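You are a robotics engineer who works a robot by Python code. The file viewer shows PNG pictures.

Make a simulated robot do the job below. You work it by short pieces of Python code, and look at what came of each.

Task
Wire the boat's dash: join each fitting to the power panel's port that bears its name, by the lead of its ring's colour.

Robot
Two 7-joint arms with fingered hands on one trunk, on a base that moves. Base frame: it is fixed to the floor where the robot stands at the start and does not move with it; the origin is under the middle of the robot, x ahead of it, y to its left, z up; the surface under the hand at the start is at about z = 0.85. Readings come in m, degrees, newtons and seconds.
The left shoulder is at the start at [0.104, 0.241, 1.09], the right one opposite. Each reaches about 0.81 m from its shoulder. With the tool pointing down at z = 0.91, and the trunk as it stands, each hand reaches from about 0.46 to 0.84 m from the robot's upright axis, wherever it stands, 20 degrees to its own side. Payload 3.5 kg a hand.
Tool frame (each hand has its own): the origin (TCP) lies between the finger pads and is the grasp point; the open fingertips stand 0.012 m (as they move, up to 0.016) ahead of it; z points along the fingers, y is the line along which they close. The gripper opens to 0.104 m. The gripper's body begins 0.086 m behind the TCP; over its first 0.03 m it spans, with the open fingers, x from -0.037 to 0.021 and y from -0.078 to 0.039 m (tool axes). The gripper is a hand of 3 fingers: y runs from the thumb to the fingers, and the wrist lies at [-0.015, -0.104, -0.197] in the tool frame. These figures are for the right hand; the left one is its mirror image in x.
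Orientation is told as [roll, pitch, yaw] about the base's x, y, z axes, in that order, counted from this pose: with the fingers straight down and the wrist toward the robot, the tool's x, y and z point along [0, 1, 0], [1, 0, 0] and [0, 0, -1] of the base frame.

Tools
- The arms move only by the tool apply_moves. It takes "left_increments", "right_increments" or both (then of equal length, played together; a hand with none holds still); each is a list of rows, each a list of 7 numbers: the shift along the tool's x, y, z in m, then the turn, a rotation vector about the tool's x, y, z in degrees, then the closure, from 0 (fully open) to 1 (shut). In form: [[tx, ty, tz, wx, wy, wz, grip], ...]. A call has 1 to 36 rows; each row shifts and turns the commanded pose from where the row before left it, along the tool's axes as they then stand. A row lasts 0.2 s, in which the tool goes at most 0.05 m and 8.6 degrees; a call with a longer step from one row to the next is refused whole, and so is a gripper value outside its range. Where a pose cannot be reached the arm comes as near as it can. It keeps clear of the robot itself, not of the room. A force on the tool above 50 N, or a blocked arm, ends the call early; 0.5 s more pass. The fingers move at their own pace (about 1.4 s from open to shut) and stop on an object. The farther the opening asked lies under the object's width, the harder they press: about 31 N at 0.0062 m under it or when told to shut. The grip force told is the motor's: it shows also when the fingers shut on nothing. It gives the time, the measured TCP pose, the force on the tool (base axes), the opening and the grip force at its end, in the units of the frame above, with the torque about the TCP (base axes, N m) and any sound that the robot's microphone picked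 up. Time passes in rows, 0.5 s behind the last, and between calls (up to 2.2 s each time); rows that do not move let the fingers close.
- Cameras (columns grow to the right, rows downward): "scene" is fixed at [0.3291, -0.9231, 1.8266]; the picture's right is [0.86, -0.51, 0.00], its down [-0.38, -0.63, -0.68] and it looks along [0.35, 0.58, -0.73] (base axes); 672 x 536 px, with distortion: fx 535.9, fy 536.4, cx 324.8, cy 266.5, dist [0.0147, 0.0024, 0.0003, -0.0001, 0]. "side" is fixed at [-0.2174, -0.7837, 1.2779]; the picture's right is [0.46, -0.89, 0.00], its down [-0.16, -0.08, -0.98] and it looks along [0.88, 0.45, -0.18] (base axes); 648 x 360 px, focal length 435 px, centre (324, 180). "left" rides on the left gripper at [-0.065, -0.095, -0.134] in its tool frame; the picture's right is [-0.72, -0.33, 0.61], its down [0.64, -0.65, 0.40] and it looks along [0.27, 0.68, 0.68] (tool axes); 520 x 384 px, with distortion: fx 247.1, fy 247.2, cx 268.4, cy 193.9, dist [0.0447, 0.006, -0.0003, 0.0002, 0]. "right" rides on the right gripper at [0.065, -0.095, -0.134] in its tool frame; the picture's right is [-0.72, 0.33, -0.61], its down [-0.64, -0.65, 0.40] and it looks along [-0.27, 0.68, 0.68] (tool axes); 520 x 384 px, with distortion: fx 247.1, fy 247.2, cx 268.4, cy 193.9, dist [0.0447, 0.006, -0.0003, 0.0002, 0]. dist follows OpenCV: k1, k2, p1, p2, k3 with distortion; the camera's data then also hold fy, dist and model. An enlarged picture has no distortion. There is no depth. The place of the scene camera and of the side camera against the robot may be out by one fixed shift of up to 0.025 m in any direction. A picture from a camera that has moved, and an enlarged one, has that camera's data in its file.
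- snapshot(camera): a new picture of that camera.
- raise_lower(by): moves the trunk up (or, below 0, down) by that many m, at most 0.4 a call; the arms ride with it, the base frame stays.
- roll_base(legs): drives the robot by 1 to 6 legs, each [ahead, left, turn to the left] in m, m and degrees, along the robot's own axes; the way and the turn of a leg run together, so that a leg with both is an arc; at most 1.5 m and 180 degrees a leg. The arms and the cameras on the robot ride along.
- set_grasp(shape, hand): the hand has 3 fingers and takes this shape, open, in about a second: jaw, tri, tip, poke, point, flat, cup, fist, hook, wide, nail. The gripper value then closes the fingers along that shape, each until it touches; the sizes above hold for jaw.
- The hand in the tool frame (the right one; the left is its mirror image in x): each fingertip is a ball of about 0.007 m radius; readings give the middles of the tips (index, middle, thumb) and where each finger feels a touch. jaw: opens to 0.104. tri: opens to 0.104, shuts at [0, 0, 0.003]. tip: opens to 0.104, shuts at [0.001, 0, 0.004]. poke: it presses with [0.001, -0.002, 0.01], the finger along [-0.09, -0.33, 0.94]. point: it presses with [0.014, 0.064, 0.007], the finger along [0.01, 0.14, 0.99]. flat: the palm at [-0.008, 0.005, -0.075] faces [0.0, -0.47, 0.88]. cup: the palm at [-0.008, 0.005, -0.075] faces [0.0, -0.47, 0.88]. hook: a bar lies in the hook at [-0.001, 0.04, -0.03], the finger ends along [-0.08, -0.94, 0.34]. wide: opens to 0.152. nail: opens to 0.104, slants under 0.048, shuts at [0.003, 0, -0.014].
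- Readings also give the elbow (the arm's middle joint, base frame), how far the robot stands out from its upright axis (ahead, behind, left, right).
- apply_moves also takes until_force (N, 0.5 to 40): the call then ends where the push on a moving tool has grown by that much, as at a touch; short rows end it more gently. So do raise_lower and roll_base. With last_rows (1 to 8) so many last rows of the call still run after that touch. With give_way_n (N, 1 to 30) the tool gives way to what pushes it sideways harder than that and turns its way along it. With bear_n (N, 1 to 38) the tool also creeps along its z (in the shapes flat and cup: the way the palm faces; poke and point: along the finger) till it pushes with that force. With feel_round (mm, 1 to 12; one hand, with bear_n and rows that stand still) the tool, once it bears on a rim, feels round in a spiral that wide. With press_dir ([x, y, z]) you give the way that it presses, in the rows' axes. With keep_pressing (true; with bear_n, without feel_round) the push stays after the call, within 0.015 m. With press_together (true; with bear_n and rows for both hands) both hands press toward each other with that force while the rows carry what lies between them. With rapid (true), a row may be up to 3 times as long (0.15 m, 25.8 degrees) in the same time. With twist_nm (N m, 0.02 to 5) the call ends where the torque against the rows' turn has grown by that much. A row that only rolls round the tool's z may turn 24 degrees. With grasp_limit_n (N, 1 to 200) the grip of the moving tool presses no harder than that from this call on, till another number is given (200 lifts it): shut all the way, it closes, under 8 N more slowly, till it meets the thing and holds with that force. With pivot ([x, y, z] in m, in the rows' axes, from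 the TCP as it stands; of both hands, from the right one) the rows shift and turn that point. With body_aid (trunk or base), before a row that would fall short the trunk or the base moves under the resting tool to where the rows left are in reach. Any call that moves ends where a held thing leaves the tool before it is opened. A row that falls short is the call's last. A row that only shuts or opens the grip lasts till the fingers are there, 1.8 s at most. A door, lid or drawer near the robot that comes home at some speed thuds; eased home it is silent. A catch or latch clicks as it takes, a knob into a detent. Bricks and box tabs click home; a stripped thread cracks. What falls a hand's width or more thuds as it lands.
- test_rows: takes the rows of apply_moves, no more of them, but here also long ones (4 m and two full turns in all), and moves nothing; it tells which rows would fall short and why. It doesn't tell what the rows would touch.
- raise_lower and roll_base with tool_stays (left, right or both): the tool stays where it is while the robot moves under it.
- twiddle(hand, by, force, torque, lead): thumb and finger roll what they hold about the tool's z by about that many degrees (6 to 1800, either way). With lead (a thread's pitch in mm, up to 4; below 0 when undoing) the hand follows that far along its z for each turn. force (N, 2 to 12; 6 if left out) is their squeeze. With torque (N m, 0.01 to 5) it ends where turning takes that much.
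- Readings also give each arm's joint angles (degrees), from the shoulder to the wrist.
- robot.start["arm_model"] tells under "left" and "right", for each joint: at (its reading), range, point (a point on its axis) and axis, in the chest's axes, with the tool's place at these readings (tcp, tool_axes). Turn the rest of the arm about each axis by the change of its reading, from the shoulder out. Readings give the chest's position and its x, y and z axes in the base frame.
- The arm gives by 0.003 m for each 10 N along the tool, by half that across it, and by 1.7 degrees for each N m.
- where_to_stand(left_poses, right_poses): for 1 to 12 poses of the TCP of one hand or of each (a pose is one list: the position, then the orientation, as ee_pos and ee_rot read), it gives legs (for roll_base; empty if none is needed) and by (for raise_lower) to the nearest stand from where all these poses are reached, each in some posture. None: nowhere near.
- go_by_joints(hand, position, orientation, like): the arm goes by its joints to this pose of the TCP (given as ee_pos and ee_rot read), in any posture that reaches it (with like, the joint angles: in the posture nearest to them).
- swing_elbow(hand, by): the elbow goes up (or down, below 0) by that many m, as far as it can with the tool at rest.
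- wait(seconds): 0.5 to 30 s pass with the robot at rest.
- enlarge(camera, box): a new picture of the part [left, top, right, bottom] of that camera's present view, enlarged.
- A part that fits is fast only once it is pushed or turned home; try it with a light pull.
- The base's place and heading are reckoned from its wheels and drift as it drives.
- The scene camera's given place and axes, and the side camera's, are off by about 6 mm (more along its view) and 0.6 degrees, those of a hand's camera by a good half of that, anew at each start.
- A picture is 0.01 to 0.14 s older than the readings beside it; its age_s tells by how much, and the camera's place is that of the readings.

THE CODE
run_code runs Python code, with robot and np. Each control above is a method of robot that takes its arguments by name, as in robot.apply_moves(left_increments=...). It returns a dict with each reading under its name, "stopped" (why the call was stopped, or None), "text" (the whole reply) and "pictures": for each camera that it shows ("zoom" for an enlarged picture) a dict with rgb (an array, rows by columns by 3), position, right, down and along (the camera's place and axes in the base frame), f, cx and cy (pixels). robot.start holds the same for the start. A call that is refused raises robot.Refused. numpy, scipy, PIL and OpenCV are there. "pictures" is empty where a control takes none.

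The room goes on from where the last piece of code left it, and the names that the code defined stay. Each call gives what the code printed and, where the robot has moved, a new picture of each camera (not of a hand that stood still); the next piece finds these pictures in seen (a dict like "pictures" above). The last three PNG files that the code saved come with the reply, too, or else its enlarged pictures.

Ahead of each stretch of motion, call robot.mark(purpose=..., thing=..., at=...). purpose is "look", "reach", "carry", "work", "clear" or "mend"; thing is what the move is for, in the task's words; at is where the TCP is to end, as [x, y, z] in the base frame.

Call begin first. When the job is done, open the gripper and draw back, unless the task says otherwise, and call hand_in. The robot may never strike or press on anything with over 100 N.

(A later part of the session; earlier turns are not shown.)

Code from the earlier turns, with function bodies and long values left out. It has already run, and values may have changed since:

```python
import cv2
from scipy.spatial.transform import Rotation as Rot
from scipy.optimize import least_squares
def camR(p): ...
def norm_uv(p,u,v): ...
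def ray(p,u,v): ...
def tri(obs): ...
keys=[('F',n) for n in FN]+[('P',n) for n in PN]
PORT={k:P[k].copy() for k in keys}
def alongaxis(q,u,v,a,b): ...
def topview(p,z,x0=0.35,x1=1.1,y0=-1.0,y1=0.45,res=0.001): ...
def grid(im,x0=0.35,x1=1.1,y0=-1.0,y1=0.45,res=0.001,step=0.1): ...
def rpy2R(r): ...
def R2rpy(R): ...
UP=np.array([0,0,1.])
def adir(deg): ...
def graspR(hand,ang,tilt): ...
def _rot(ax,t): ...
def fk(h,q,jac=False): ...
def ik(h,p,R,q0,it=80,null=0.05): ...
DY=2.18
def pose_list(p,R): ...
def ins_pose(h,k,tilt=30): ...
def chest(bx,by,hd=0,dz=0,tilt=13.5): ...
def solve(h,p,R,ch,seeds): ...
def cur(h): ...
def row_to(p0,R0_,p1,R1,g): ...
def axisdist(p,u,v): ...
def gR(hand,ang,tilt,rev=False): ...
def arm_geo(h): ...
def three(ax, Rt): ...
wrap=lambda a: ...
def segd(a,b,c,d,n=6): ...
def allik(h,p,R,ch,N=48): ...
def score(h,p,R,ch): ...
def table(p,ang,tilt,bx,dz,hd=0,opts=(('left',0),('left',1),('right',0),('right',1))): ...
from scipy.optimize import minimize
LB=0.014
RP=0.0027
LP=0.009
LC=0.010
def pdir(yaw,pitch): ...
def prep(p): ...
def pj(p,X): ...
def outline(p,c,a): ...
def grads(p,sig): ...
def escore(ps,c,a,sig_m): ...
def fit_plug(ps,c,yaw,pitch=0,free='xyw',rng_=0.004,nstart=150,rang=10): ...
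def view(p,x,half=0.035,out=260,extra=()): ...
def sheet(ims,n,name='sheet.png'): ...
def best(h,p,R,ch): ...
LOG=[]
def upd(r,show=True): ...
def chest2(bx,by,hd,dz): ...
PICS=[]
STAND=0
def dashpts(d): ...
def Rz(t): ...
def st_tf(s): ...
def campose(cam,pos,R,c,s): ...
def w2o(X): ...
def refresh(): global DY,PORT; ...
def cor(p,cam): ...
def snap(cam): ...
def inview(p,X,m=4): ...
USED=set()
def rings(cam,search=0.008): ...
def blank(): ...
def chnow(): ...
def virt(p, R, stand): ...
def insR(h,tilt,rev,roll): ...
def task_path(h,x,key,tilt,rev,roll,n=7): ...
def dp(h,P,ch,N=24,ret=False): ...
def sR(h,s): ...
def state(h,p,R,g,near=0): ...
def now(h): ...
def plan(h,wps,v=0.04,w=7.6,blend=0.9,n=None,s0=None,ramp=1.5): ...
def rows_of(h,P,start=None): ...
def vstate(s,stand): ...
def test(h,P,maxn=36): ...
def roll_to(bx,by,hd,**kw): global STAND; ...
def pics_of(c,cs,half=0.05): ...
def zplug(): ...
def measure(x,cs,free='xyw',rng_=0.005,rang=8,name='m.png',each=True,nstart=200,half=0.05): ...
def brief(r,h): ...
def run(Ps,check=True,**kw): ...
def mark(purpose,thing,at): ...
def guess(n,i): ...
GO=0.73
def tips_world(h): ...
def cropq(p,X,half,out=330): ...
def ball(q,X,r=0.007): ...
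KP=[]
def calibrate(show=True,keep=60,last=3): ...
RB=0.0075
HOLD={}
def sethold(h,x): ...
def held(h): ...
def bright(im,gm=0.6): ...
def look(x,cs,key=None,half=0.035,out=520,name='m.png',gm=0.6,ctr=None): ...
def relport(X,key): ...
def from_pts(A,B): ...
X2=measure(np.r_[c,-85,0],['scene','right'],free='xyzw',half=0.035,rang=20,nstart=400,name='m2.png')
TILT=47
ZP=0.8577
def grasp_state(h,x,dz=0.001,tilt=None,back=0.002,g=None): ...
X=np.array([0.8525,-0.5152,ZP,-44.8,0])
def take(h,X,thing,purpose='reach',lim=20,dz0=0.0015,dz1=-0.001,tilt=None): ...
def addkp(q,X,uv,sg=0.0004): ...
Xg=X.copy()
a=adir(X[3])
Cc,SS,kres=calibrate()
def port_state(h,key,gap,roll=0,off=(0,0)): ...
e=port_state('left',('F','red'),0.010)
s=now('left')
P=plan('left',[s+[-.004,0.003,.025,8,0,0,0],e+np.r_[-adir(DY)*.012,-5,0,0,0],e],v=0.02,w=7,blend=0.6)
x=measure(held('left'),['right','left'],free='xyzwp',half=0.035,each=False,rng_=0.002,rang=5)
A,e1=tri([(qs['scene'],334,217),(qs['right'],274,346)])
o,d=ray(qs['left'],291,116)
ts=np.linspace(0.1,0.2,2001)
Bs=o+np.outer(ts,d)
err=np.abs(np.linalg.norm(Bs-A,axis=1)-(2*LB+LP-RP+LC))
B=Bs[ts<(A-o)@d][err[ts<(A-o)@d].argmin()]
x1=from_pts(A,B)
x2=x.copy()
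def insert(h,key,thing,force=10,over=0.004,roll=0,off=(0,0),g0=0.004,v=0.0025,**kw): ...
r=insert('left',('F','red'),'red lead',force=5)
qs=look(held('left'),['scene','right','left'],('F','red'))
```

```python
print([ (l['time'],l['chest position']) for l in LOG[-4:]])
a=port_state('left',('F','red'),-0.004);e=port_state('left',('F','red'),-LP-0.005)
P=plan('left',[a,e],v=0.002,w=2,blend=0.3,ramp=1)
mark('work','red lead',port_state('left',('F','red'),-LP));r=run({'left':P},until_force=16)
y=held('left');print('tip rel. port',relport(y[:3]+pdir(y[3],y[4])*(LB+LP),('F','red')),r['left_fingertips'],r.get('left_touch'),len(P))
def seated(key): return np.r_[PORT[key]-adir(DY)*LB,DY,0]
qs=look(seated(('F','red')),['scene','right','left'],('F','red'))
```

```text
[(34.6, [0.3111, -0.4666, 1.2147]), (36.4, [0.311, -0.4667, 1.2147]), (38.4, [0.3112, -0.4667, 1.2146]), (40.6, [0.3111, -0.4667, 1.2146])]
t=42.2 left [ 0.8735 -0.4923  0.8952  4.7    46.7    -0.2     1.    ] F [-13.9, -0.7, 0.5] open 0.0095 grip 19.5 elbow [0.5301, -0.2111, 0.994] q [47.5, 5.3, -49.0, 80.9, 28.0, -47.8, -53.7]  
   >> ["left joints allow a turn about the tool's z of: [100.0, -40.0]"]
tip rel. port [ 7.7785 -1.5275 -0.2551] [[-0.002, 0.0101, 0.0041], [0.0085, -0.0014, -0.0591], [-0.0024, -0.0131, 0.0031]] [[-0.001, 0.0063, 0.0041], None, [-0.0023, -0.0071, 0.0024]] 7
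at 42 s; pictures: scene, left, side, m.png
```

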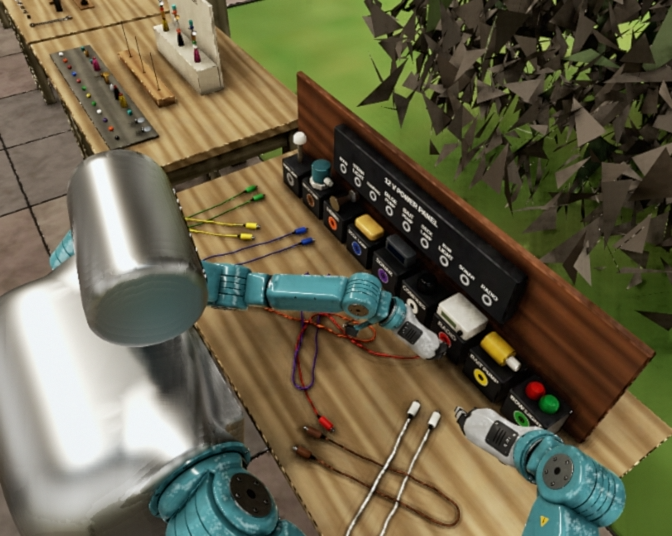

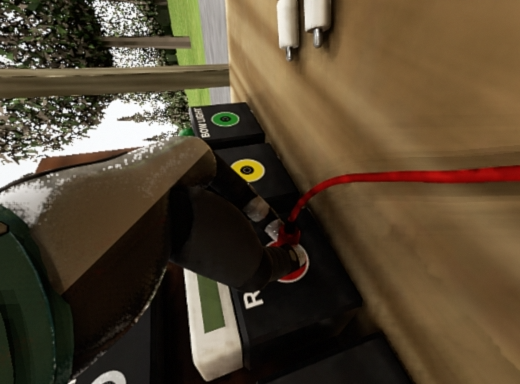

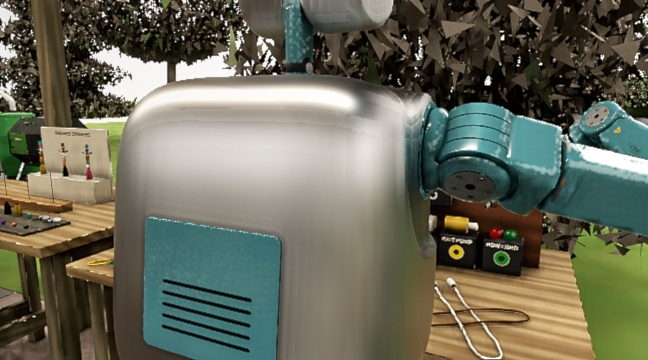

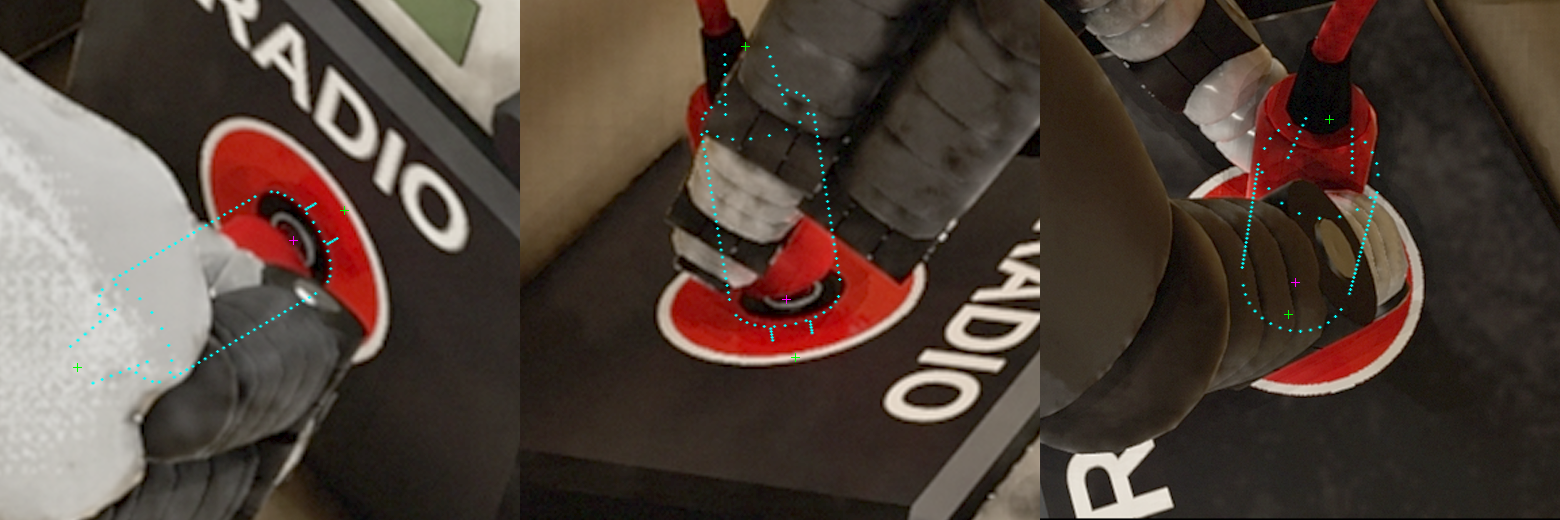

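```python
B,e2=tri([(qs['right'],198,33),(qs['left'],291,52)]);print(relport(B,('F','red')),e2)
y=held('left');y[:3]-=adir(DY)*0.003
x=measure(y,['scene','right','left'],free='xyzwp',half=0.035,each=False,rng_=0.003,rang=8,nstart=600)
a=pdir(x[3],x[4]);print('tip',relport(x[:3]+a*(LB+LP),('F','red')),'rear',relport(x[:3]-a*(LB+LC),('F','red')))
qs=look(x,['scene','right','left'],('F','red'),half=0.028)
print(r['text'])
```

```text
[-42.8382  -5.4385  -1.0809] [0.0008206732662743808, 0.0008206732662744094]
  all ['scene', 'right', 'left'] [ 0.8723 -0.4934  0.8908 -4.4673 -4.5817] 0.16
tip [ 1.4084 -6.2155 -2.5521] rear [-45.1277  -0.8036   1.2024]
time: 42.2
left_ee_pos: [0.8735, -0.4923, 0.8952]
left_ee_rot: [46.7, -0.2, -85.3]
left_wrist_force: [-13.9, -0.7, 0.5]
left_torque: [0.03, 0.04, -0.06]
left_opening: 0.0095
left_grip_force: 19.5
left_shape: tip
left_fingertips: [[-0.002, 0.0101, 0.0041], [0.0085, -0.0014, -0.0591], [-0.0024, -0.0131, 0.0031]]
left_touch: [[-0.001, 0.0063, 0.0041], -, [-0.0023, -0.0071, 0.0024]]
left_joint angles: [47.5, 5.3, -49.0, 80.9, 28.0, -47.8, -53.7]
left_elbow: [0.5301, -0.2111, 0.994]
right_ee_pos: [0.7477, -0.739, 1.0607]
right_ee_rot: [-35.2, 0.1, 112.5]
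right_wrist_force: [-0.2, 0.2, -0.3]
right_torque: [0.02, 0.02, 0.0]
right_opening: 0.104
right_grip_force: 0.0
right_shape: tip
right_fingertips: [[0.0009, 0.0583, 0.002], [-0.0093, -0.0029, -0.0469], [-0.0006, -0.0605, 0.0027]]
right_joint angles: [49.6, 69.1, -28.1, 106.6, -66.3, 74.1, 86.0]
right_elbow: [0.4533, -0.9775, 1.1412]
left joints allow a turn about the tool's z of: [100.0, -40.0]
trunk travel left (down, up): [-0.309, 0.445]
robot x, y, heading: [0.2679, -0.4667, 2.5]
stands out: [0.619, 0.24, 0.318, 0.59]
chest position: [0.3096, -0.4658, 1.2145]
chest axes: [[0.9921, 0.0396, -0.119], [-0.0399, 0.9992, 0.0], [0.1189, 0.0047, 0.9929]]
at 42 s; pictures: m.png
```

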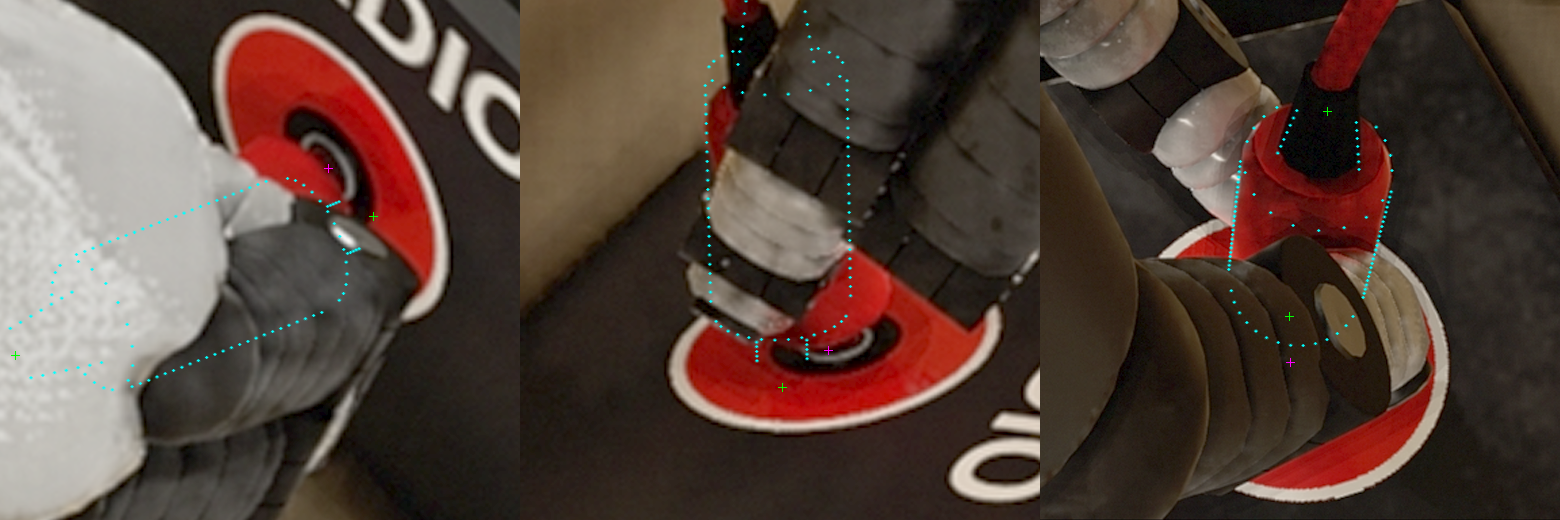

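```python
def pivot_state(h,s,piv,dyaw=0,dpitch=0,adv=0):
    Q=Rz(np.radians(dyaw))@Rot.from_rotvec(-np.cross(UP,adir(DY))*np.radians(dpitch)).as_matrix()
    return state(h,piv+Q@(s[:3]-piv)+adir(DY)*adv,Q@sR(h,s),s[6],s[3])
s=now('left');e=pivot_state('left',s,PORT[('F','red')],dyaw=-6.5);e[:3]+=np.cross(UP,adir(DY))*0.0008
P=plan('left',[e],v=0.002,w=1.5,ramp=1)
mark('work','red lead',port_state('left',('F','red'),-LP));r=run({'left':P})
y=held('left');print('tip rel. port',relport(y[:3]+pdir(y[3],y[4])*(LB+LP),('F','red')),r['left_fingertips'],r.get('left_touch'),r['left_torque'])
qs=look(seated(('F','red')),['scene','right','left'],('F','red'))
```

```text
t=43.6 left [ 0.8744 -0.4882  0.8951 -2.1    46.9     0.1     1.    ] F [-8.8, -0.8, 0.7] open 0.0094 grip 20.5 elbow [0.5403, -0.1915, 1.0062] q [50.2, 8.4, -50.9, 79.2, 40.3, -45.3, -63.6]  
   >> ["left joints allow a turn about the tool's z of: [110.0, -40.0]"]
tip rel. port [ 8.768  -0.7595 -0.2588] [[-0.0003, 0.0107, 0.0033], [0.0085, -0.0014, -0.0591], [-0.0023, -0.0133, 0.0014]] [[-0.0014, 0.0076, 0.0044], None, [-0.0017, -0.0082, 0.0027]] [-0.03, 0.01, -0.01]
at 44 s; pictures: scene, left, side, m.png
```

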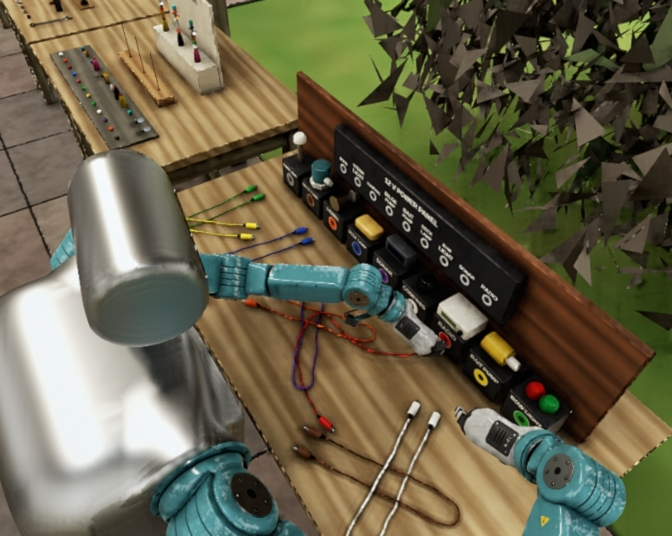

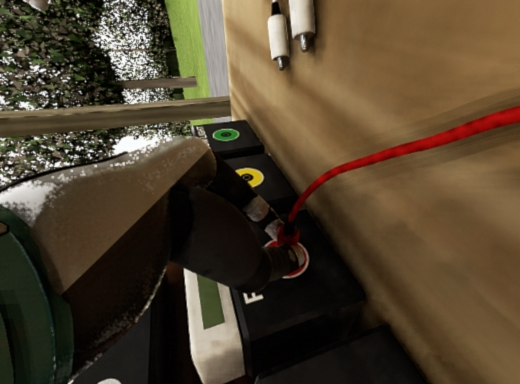

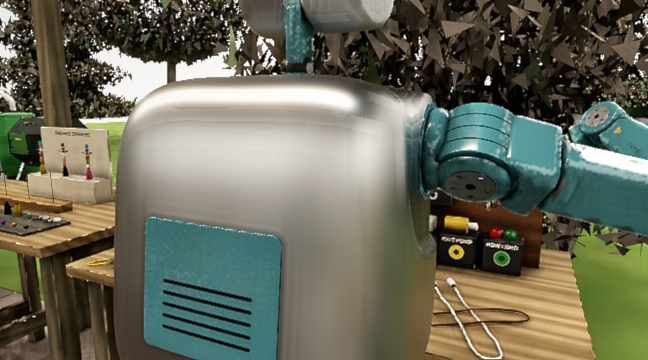

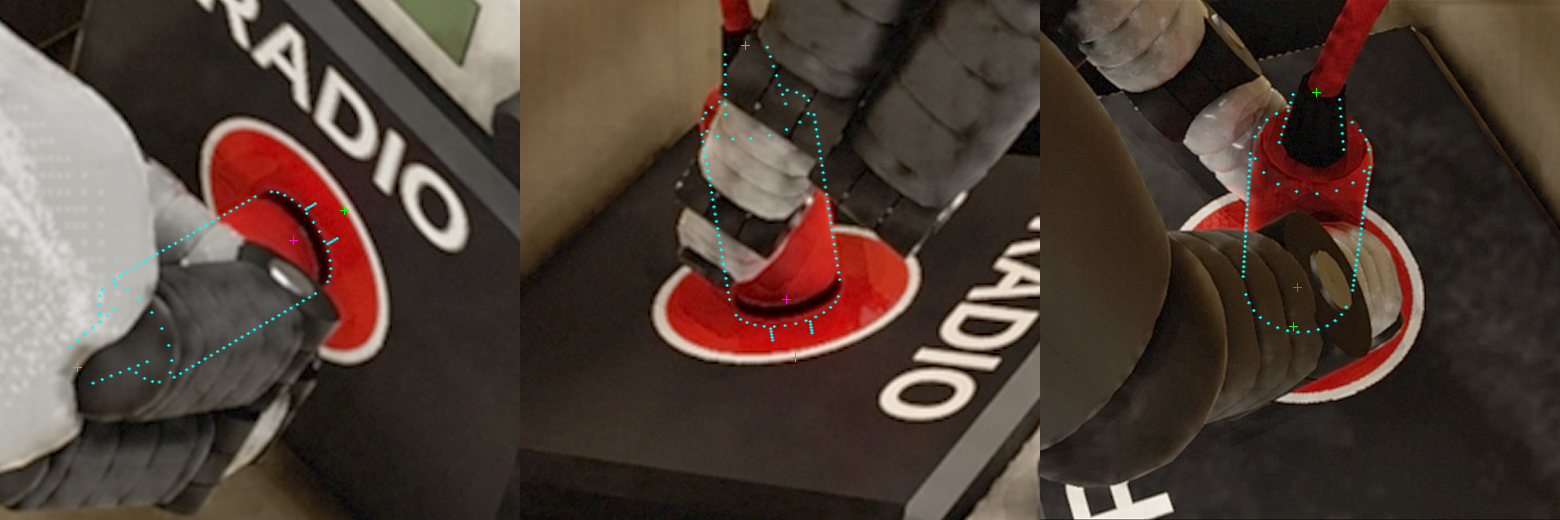

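```python
B,e2=tri([(qs['right'],215,28),(qs['left'],285,86)]);print(relport(B,('F','red')),e2)
s=now('left');e=s.copy();e[:3]+=adir(DY)*0.006
P=plan('left',[e],v=0.002,ramp=1)
r=run({'left':P})
y=held('left');print('tip rel. port',relport(y[:3]+pdir(y[3],y[4])*(LB+LP),('F','red')),r['left_fingertips'],r.get('left_touch'),r['left_torque'])
qs=look(seated(('F','red')),['scene','right','left'],('F','red'))
```

```text
[-39.9166   0.6395  -1.0538] [0.0005603278077579409, 0.0005603278077579171]
t=44.8 left [ 0.8776 -0.4889  0.8965 -1.9    46.6     0.1     1.    ] F [-18.5, -0.5, 0.9] open 0.0095 grip 20.0 elbow [0.5413, -0.1972, 1.0087] q [50.9, 8.1, -51.0, 77.9, 41.3, -45.1, -64.2]  
   >> ["left joints allow a turn about the tool's z of: [100.0, -40.0]", 'heard: snap']
tip rel. port [11.927  -1.481   0.9948] [[-0.0003, 0.0107, 0.0033], [0.0085, -0.0014, -0.0591], [-0.0023, -0.012, 0.0024]] [[-0.0013, 0.007, 0.0036], None, [-0.0023, -0.0079, 0.0027]] [0.03, 0.1, -0.01]
at 45 s; pictures: scene, side, m.png
```

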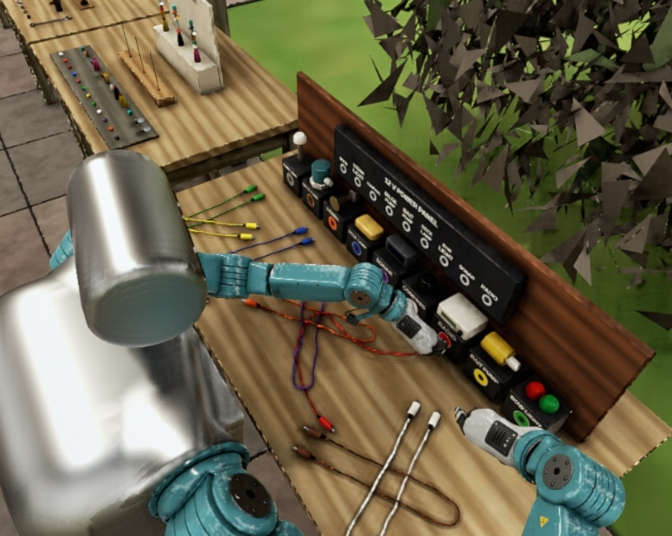

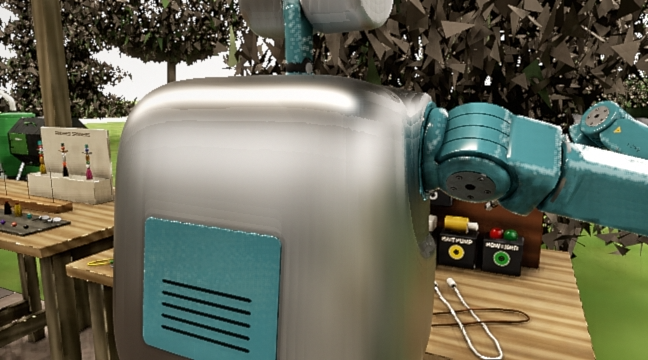

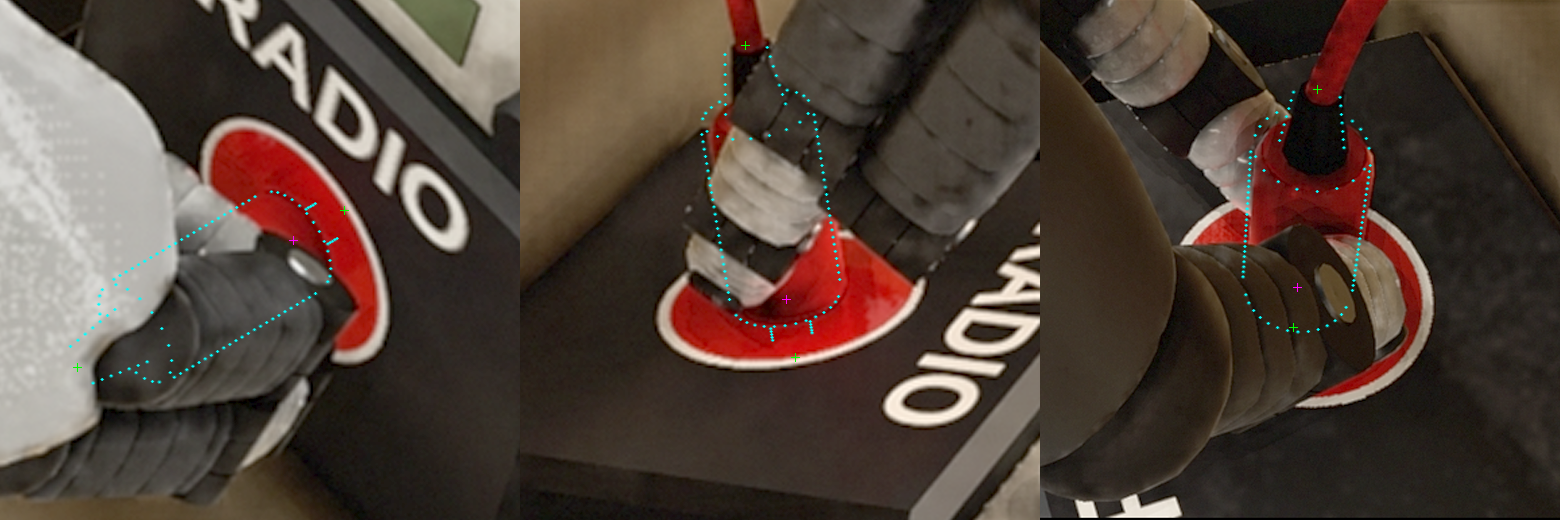

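```python
USED.add(('F','red'))
def outline(p,c,a):
    v=p['position']-c;vp=v-(v@a)*a;D=np.linalg.norm(vp);e1=vp/D;e2=np.cross(a,e1);va=v@a
    X=[];Tn=[]
    def line(s0,r0,s1,r1,n):
        for sg in(1,-1):
            th=sg*np.arccos(max(r0,r1)/D);u=np.cos(th)*e1+np.sin(th)*e2
            t=(np.arange(n)+.5)/n;A=c+a*s0+u*r0;B=c+a*s1+u*r1
            X.append(A+np.outer(t,B-A));Tn.append(np.tile((B-A)/np.linalg.norm(B-A),(n,1)))
    def arc(s,r,t0,t1,n):
        th=np.linspace(t0,t1,n);X.append(c+a*s+r*(np.outer(np.cos(th),e1)+np.outer(np.sin(th),e2)));Tn.append(-np.outer(np.sin(th),e1)+np.outer(np.cos(th),e2))
    line(-LB+.0015,RB,LB-.001,RB,18);k=np.arccos(RB/D)
    for sg in(1,-1):
        re=RB-(.0007 if sg>0 else .0012)
        if va*sg>LB:
            arc(sg*LB,re,k+.1,k+.9,5);arc(sg*LB,re,-k-.9,-k-.1,5);arc(sg*LB,re,-1.2,1.2,6)
            if sg<0: arc(-LB,0.004,-1.3,1.3,8)
        else: arc(sg*(LB-.001),RB-.0001,-k+.25,k-.25,14)
    hid=lambda sg:max(0,(LB-va*sg))/D*np.sqrt(RB**2-RP**2)
    s0=LB+hid(1)
    if s0<LB+LP-.004: line(s0,RP,LB+LP-.003,RP,6)
    if s0<LB+LP-.002:
        cb=c+a*(LB+LP-RP);w=p['position']-cb;w/=np.linalg.norm(w);f1=a-(a@w)*w;f1/=np.linalg.norm(f1);f2=np.cross(w,f1);th=np.linspace(-1.2,1.2,7)
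        X.append(cb+(RP-.0002)*(np.outer(np.cos(th),f1)+np.outer(np.sin(th),f2)));Tn.append(-np.outer(np.sin(th),f1)+np.outer(np.cos(th),f2))
    s0=LB+hid(-1)
    if s0<LB+LC-.002: line(-s0,0.004-(s0-LB)*.15,-LB-LC,0.0025,8);arc(-LB-LC,0.0023,-1,1,4)
    X=np.vstack(X);Tn=np.vstack(Tn);uv=pj(p,X);t=pj(p,X+Tn*1e-4)-uv;t/=np.linalg.norm(t,axis=1)[:,None]+1e-12
    return uv,np.c_[-t[:,1],t[:,0]]
def grads(p,sig):
    key='_g%.2f'%sig
    if key not in p:
        lab=cv2.cvtColor(bright(p['rgb'],0.75),cv2.COLOR_RGB2LAB).astype(np.float32)*np.array([1,2.5,2.5],np.float32)
        g=cv2.GaussianBlur(lab,(0,0),sig)
        p[key]=np.dstack([cv2.Sobel(g,cv2.CV_32F,1,0,ksize=3),cv2.Sobel(g,cv2.CV_32F,0,1,ksize=3)])/8*sig*2.5
    return p[key]
def release_rows(h,pull=0.0095):
    s=now(h);A=adir(DY);a=s.copy();a[:3]-=A*pull*.55;b=s.copy();b[:3]-=A*pull;c=b.copy();c[6]=GO
    return [a,b,c]
def from_state(h,s0,wps,**kw): return list(plan(h,wps,s0=s0,**kw))
X=measure(X2,['scene','right'],half=0.035,rng_=0.003,nstart=80);X[2]=ZP
R_=release_rows('left');s=R_[-1]
g=grasp_state('left',X,dz=0.022,back=0.022)
P=R_+from_state('left',s,[s+np.r_[-adir(DY)*.03+UP*.03,0,0,0,0],g+np.r_[-adir(X[3])*.02+UP*.03,5,0,0,0],g],v=0.035,blend=0.7);print(len(P))
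mark('clear','red lead',s+np.r_[-adir(DY)*.03+UP*.03,0,0,0,0]);r=run({'left':P[:6]}) if False else None
mark('reach','red lead',grasp_state('left',X));r=run({'left':P});print(g)
qs=look(seated(('F','red')),['scene','right'],('F','red'),name='seat.png')
x=measure(X,['scene','right','left'],half=0.035,rng_=0.002,nstart=50)
```

```text
scene [  0.5883  -0.5102   0.8566 -75.638    0.    ] 0.52
   right [  0.5882  -0.5091   0.8566 -75.7092   0.    ] 0.53
  all ['scene', 'right'] [  0.5883  -0.5099   0.8566 -75.6022   0.    ] 0.5
15
t=49.1 left [  0.5901  -0.4837   0.8788 -75.5     47.5      0.5      0.73  ] F [-0.2, -0.1, 0.1] open 0.029 grip 0.0 elbow [0.5013, -0.0942, 1.0019] q [45.2, 28.4, -61.9, 105.6, 97.6, -71.2, -127.4]  
   >> ["left joints allow a turn about the tool's z of: [120.0, -100.0]"]
[  0.5815  -0.4861   0.8824 -75.6022  47.       0.       0.73  ]
   scene [  0.588   -0.5106   0.8577 -75.8636   0.    ] 0.48
   right [  0.5887  -0.5132   0.8577 -75.6959   0.    ] 0.53
   left [  0.5855  -0.5109   0.8577 -76.2835   0.    ] 0.51
  all ['scene', 'right', 'left'] [  0.5881  -0.5106   0.8577 -75.7345   0.    ] 0.34
at 49 s; pictures: scene, left, side, seat.png, m.png
```

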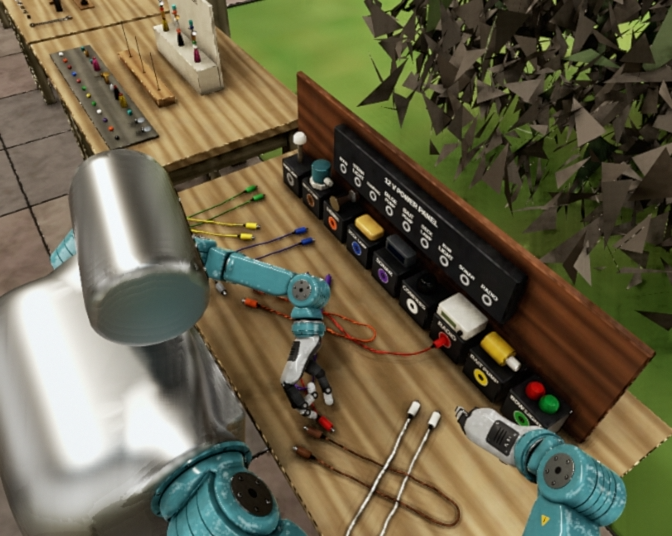

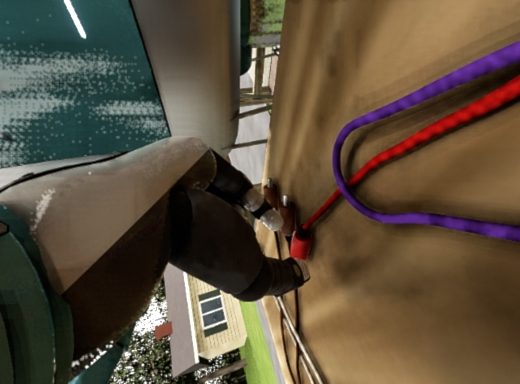

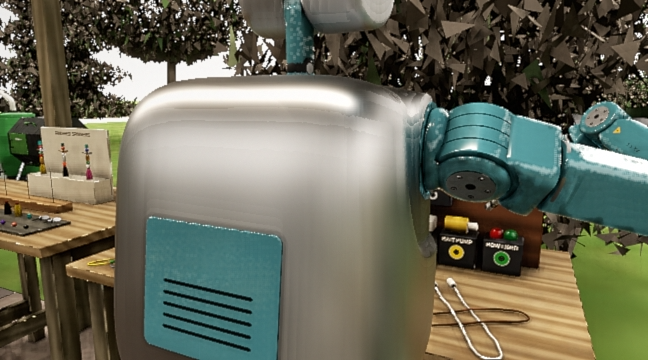

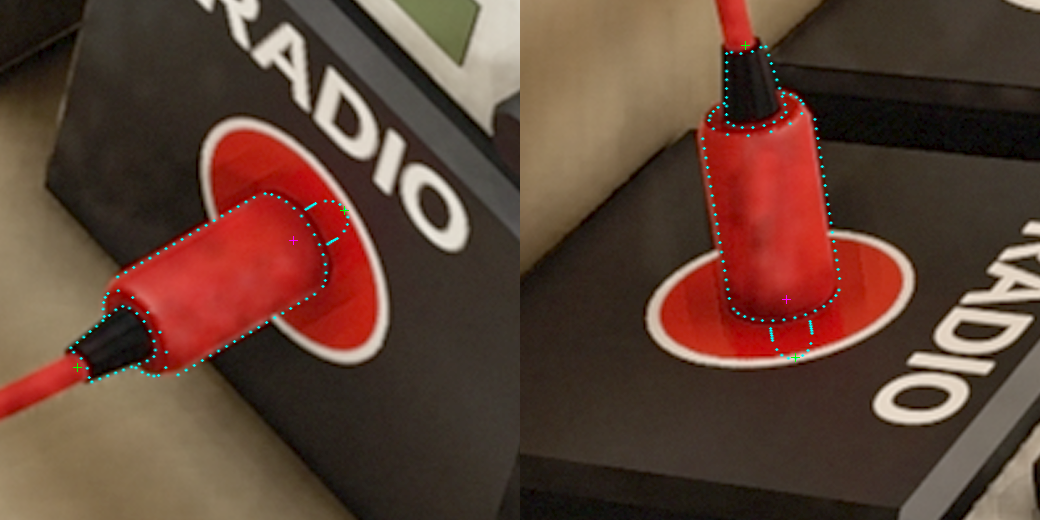

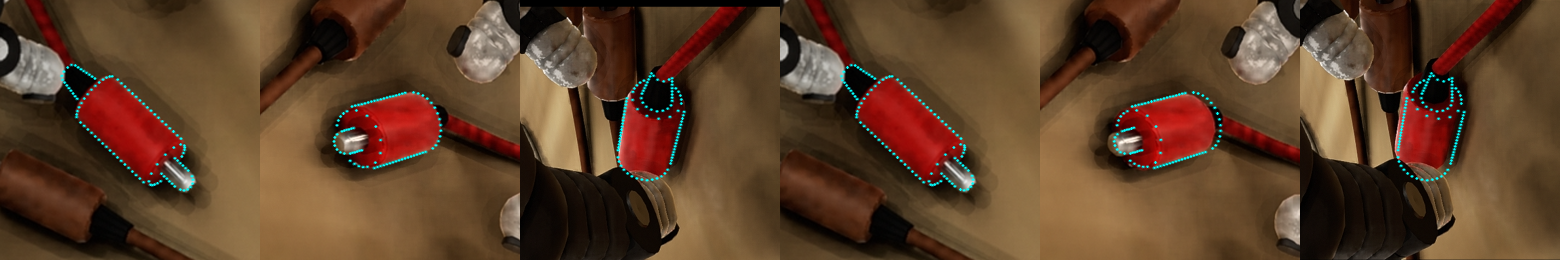

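```python
X=np.array([0.5878,-0.5103,ZP,-75.7,0]);n_=np.cross(UP,adir(X[3]))
o=np.r_[n_*0.0012,0,0,0,0]
w=[grasp_state('left',X,dz=0.006,back=0.021,g=0.765)+o,grasp_state('left',X,dz=0.0018,back=0.003,g=0.765)+o]
P=list(plan('left',w,v=0.009,blend=0.6,ramp=2))+[grasp_state('left',X,dz=0.0003,back=0.003,g=0.82)+o/2,grasp_state('left',X,dz=-0.001,back=0.003,g=0.9),grasp_state('left',X,dz=-0.001,back=0.003,g=1)]
mark('reach','red lead',P[-1]);r=run({'left':P},grasp_limit_n=20);print(P[-1],r['left_fingertips'],r.get('left_touch'))
qs=look(X,['scene','right','left'])
```

```text
t=51.6 left [  0.5856  -0.5075   0.8619 -75.5     47.1     -0.3      1.    ] F [0.5, -2.3, 6.7] open 0.0168 grip 19.9 elbow [0.5024, -0.118, 0.9937] q [44.3, 24.3, -63.9, 101.8, 95.3, -69.8, -127.5]  
   >> ["left joints allow a turn about the tool's z of: [120.0, -100.0]"]
[  0.5857  -0.5049   0.8594 -75.7     47.       0.       1.    ] [[-0.0035, 0.0128, 0.0028], [0.0089, -0.0029, -0.0541], [0.0001, -0.0106, 0.0019]] [[-0.0028, 0.0099, 0.0048], None, [-0.0008, -0.0061, 0.0012]]
at 52 s; pictures: scene, left, side, m.png
```

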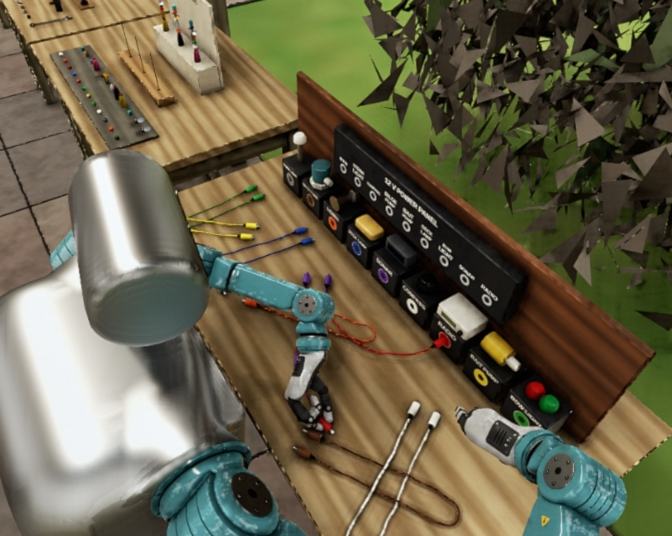

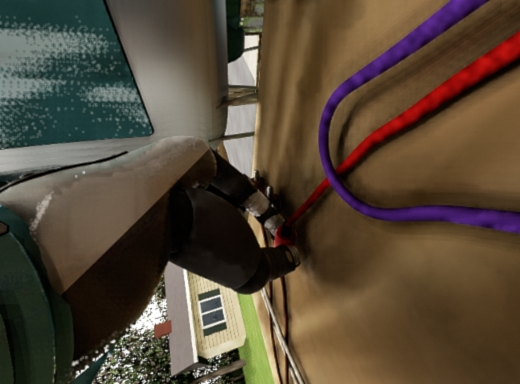

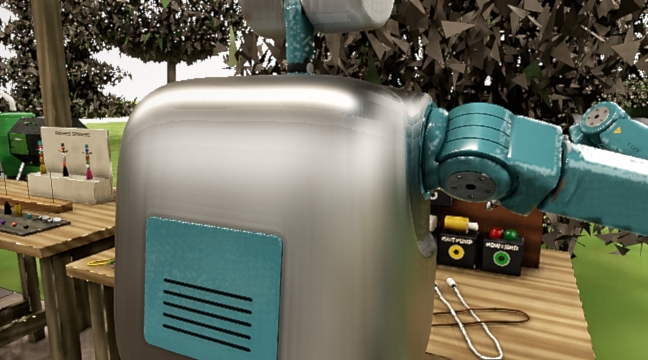

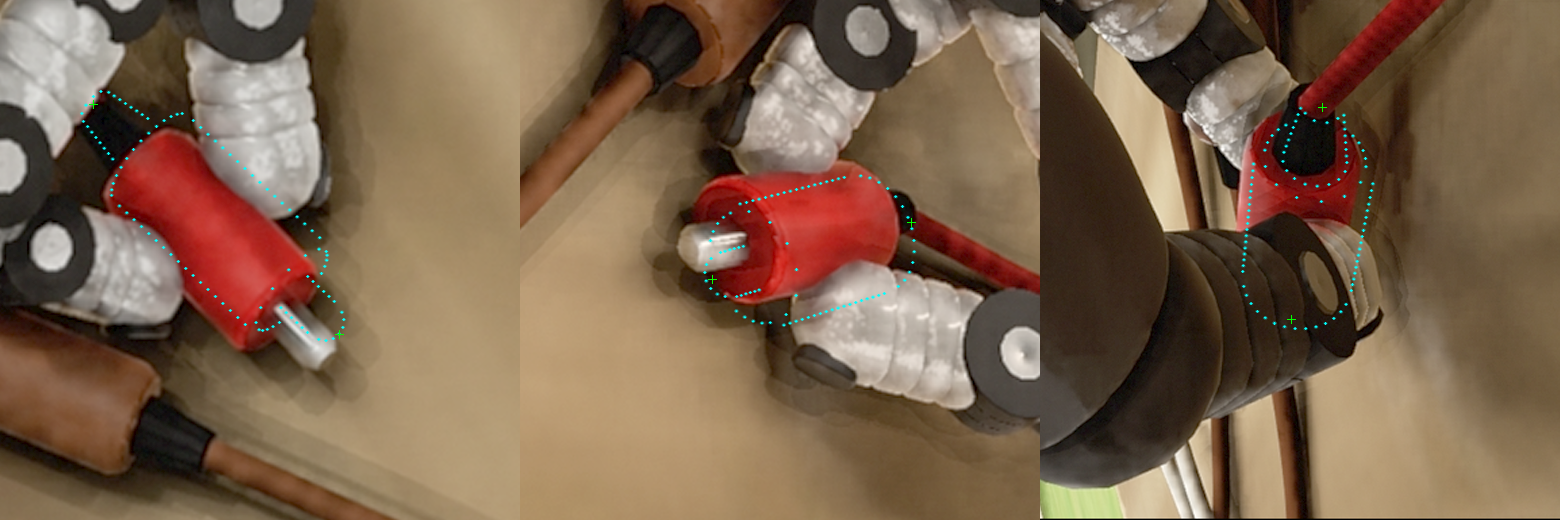

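```python
print(r['left_torque'])
x=measure(X+[-.002,0,0,-5,0],['scene','right','left'],free='xyzwp',half=0.035,each=False,rng_=0.002,rang=4,name='g.png')
sethold('left',x);print(HOLD)
def port_state(h,key,gap,roll=0,off=(0,0),dyaw=0):
    c,a=HOLD[h];s=np.r_[0,0,0,DY,TILT,roll,1.];R=sR(h,s);A=adir(DY+dyaw)
    R=Rot.align_vectors([A],[R@a])[0].as_matrix()@R
    p=PORT[key]-adir(DY)*gap-A*(LB+LP)-R@c+off[0]*np.cross(UP,A)+off[1]*UP
    return state(h,p,R,1.,DY)
key=('P','red');e=port_state('left',key,0.010);s=now('left')
P=plan('left',[s+[0,0,.07,0,0,0,0],e+np.r_[-adir(DY)*.07,-8,0,0,0],e],v=0.03,w=6.5,blend=0.9,ramp=2.5);print(len(P))
mark('carry','red lead',e);r=run({'left':P});print(e,r['left_fingertips'],r.get('left_touch'))
print(rings('left'));calibrate()
qs=look(held('left'),['scene','right','left'],key)
```

```text
[-0.06, 0.08, 0.05]
  all ['scene', 'right', 'left'] [  0.5852  -0.5122   0.8576 -77.2131  -1.6563] 0.31
{'left': (array([-0.0001,  0.0016,  0.0062]), array([0.6588, 0.0297, 0.7517]))}
18
t=55.7 left [ 0.9053 -0.5183  1.0284  3.4    48.8     0.1     1.    ] F [0.2, -0.1, -0.9] open 0.0138 grip 8.8 elbow [0.5938, -0.2257, 1.0722] q [66.7, 2.7, -52.3, 78.7, 36.5, -57.0, -48.2]  
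   >> ["left joints allow a turn about the tool's z of: [70.0, -50.0]"]
[ 0.9072 -0.5191  1.0287  3.8699 48.7652 -0.0262  1.    ] [[-0.0012, 0.0128, 0.0035], [0.0094, -0.0016, -0.0588], [0.0001, -0.0118, 0.0024]] [[-0.0004, 0.0083, 0.0027], None, [-0.0001, -0.0064, 0.003]]
3
cal: rms 0.63 n 272 dash [ 0.8897 -0.2746  0.8917  0.0378  0.108   0.062   0.05    0.      0.133 ]
   ('left', array([-4.9, -1.9, -0.7]), array([ 0.23,  0.12, -0.14])) ('right', array([ 4.6, -0.1, -0.3]), array([ 0.18, -0.04, -0.07])) stand [ 4.49 -1.48  0.  ]
   pic left 1 mean mm [-0.54  0.1 ] sd [0. 0.] dist 0.14
   pic left 1 mean mm [-0.07 -0.09] sd [0. 0.] dist 0.35
   pic left 3 mean mm [1.12 0.46] sd [0.29 0.26] dist 0.25
at 56 s; pictures: scene, left, side, g.png, m.png
```

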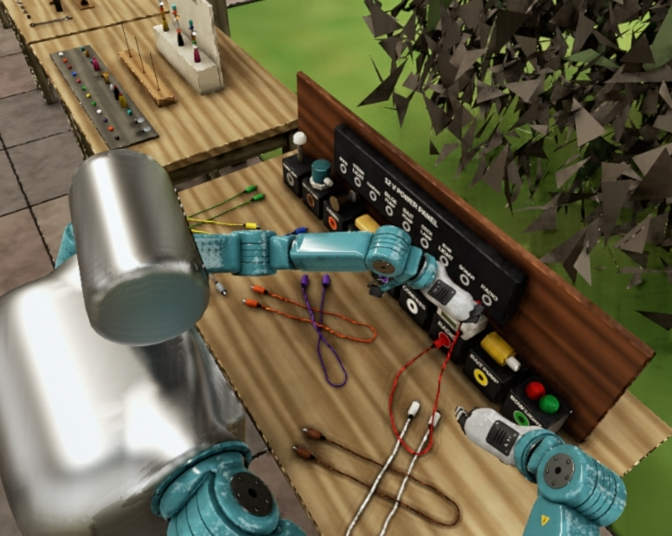

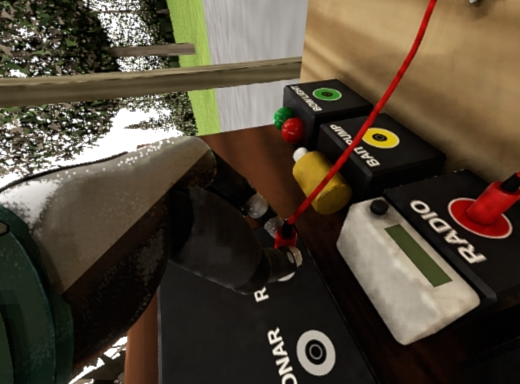

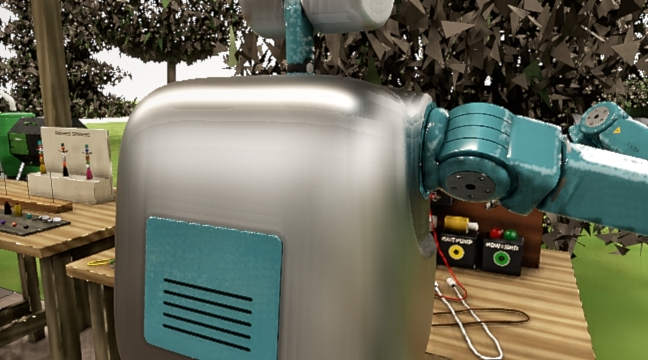

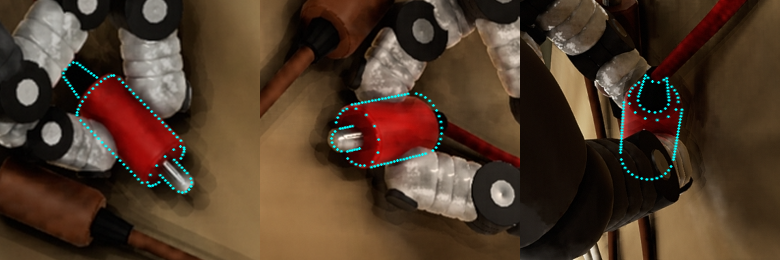

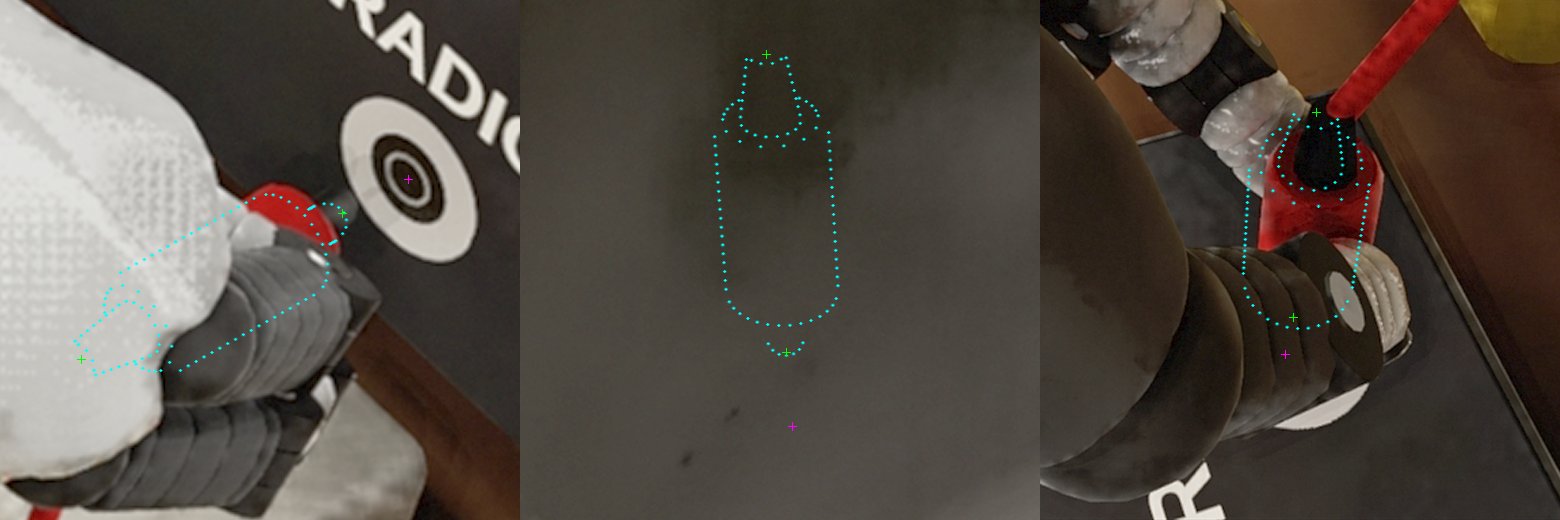

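```python
PCOR={}
_cor0=cor
def cor(p,cam):
    q=_cor0(p,cam);c=PCOR.get(cam)
    if c is not None and np.allclose(c[0],p['position'],atol=1e-5):
        q['position']=q['position']+c[1];q['right'],q['down'],q['along']=camR(q)@Rot.from_rotvec(c[2]).as_matrix().T
    return q
def local(cam):
    # correct this very picture's pose by the rings that it shows
    PCOR.pop(cam,None);b=snap(cam)
    pic=[p for p in PICS if p['cam']==cam][-1]
    if not np.allclose(pic['pos'],b['raw'][0],atol=1e-5) or not pic['obs']: print('  no local rings',cam);return
    D=np.array([PORT[keys[o[0]]] for o in pic['obs']]);xy=np.array([o[1] for o in pic['obs']]);R=camR(b)
    def f(v):
        Xc=(D-b['position']-v[:3])@(R@Rot.from_rotvec(v[3:]).as_matrix().T).T
        return np.r_[((Xc[:,:2]-xy*Xc[:,2:])/0.00015).ravel(),v[:3]/0.0007,v[3:]/np.radians(0.12)]
    v=least_squares(f,np.zeros(6),x_scale=1e-3).x;PCOR[cam]=(b['raw'][0],v[:3],v[3:]);print('  local',cam,len(D),(v[:3]*1e3).round(1),np.degrees(v[3:]).round(2))
def fit_prior(ps,x0,sig=(.0015,.0015,.0015,2.5,3),lam=0.003,nstart=400):
    x0=np.array(x0,float);sig=np.array(sig)
    def f(d,sg):
        x=x0+d*sig;return -escore(ps,x[:3],pdir(x[3],x[4]),sg)+lam*(d@d)
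    rg=np.random.default_rng(1);D=np.vstack([np.zeros(5),rg.normal(0,1,(nstart,5))]);v=[f(d,0.0008) for d in D];out=[]
    for i in np.argsort(v)[:6]:
        d=D[i]
        for sg,st in((0.0006,.5),(0.00025,.2)):
            r=minimize(f,d,args=(sg,),method='Nelder-Mead',options=dict(initial_simplex=np.vstack([d,d+st*np.eye(5)]),xatol=.02,fatol=1e-4,maxfev=300));d=r.x
        out.append((r.fun,x0+d*sig))
    out.sort(key=lambda t:t[0]);return out[0][1],-out[0][0]
def report(x,key):
    a=pdir(x[3],x[4]);print('  tip',relport(x[:3]+a*(LB+LP),key).round(1),'cone',relport(x[:3]-a*(LB+LC),key).round(1),'yaw %.1f pitch %.1f'%(x[3]-DY,x[4]))
def inhand(h,key,cs,x0=None,**kw):
    x0=held(h) if x0 is None else x0;ps=pics_of(x0[:3]+pdir(x0[3],x0[4])*.008,cs,0.035);x,s=fit_prior(ps,x0,**kw)
    print('  prior');report(x0,key);print('  fit %.2f'%s);report(x,key);return x
local('left')
x=inhand('left',key,['scene','left']);qs=look(x,['scene','left'],key,half=0.03)
```

```text
no local rings left
  prior
  tip [-11.6   0.6  -0.4] cone [-58.6   1.   -0.5] yaw -0.5 pitch 0.0
  fit 0.19
  tip [-11.5  -0.3  -2.5] cone [-58.5   2.   -2.1] yaw -2.9 pitch -0.4
at 56 s; pictures: m.png
```

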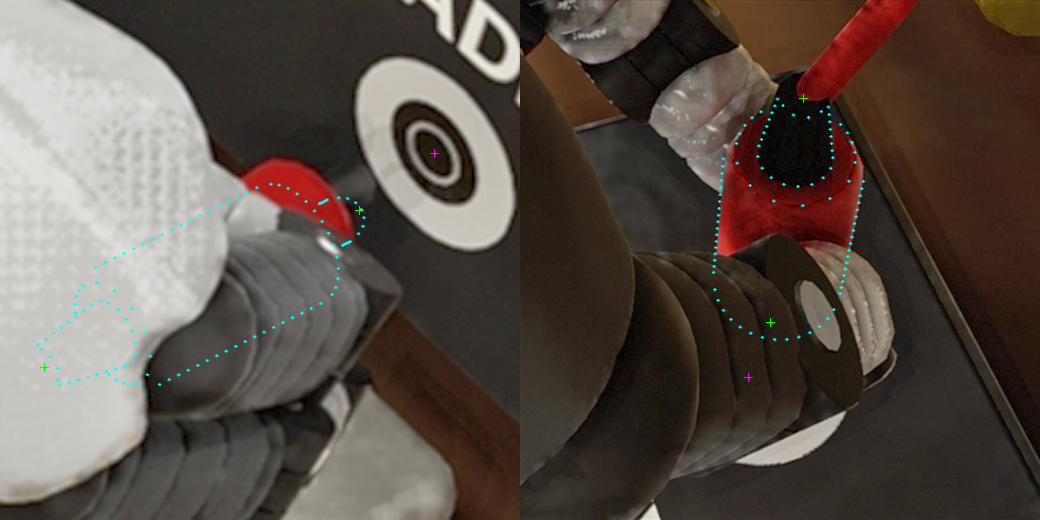

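```python
b=snap('left');print(b['raw'][0],PICS[-1]['pos'],cur('left')[0]+cur('left')[1]@np.array([-0.065,-0.095,-0.134]))
print(rings('left'));PICS.pop(-2) if np.allclose(PICS[-1]['pos'],PICS[-2]['pos'],atol=2e-3) else None
print(PICS[-1]['pos'],[keys[o[0]] for o in PICS[-1]['obs']]);local('left')
x=inhand('left',key,['scene','left']);qs=look(x,['scene','left'],key,half=0.03)
```

```text
[ 0.7574 -0.4321  1.0653] [ 0.7571 -0.4323  1.0683] [ 0.7563 -0.4321  1.0679]
3
[ 0.7574 -0.4321  1.0653] [('F', 'yellow'), ('F', 'green'), ('P', 'purple')]
  local left 3 [0.3 0.1 0.7] [-0.08 -0.08 -0.03]
  prior
  tip [-11.6   0.6  -0.4] cone [-58.6   1.   -0.5] yaw -0.5 pitch 0.0
  fit 0.20
  tip [-9.6  2.1 -0.6] cone [-56.6   0.3  -1.9] yaw 2.2 pitch 1.6
at 56 s; pictures: m.png
```

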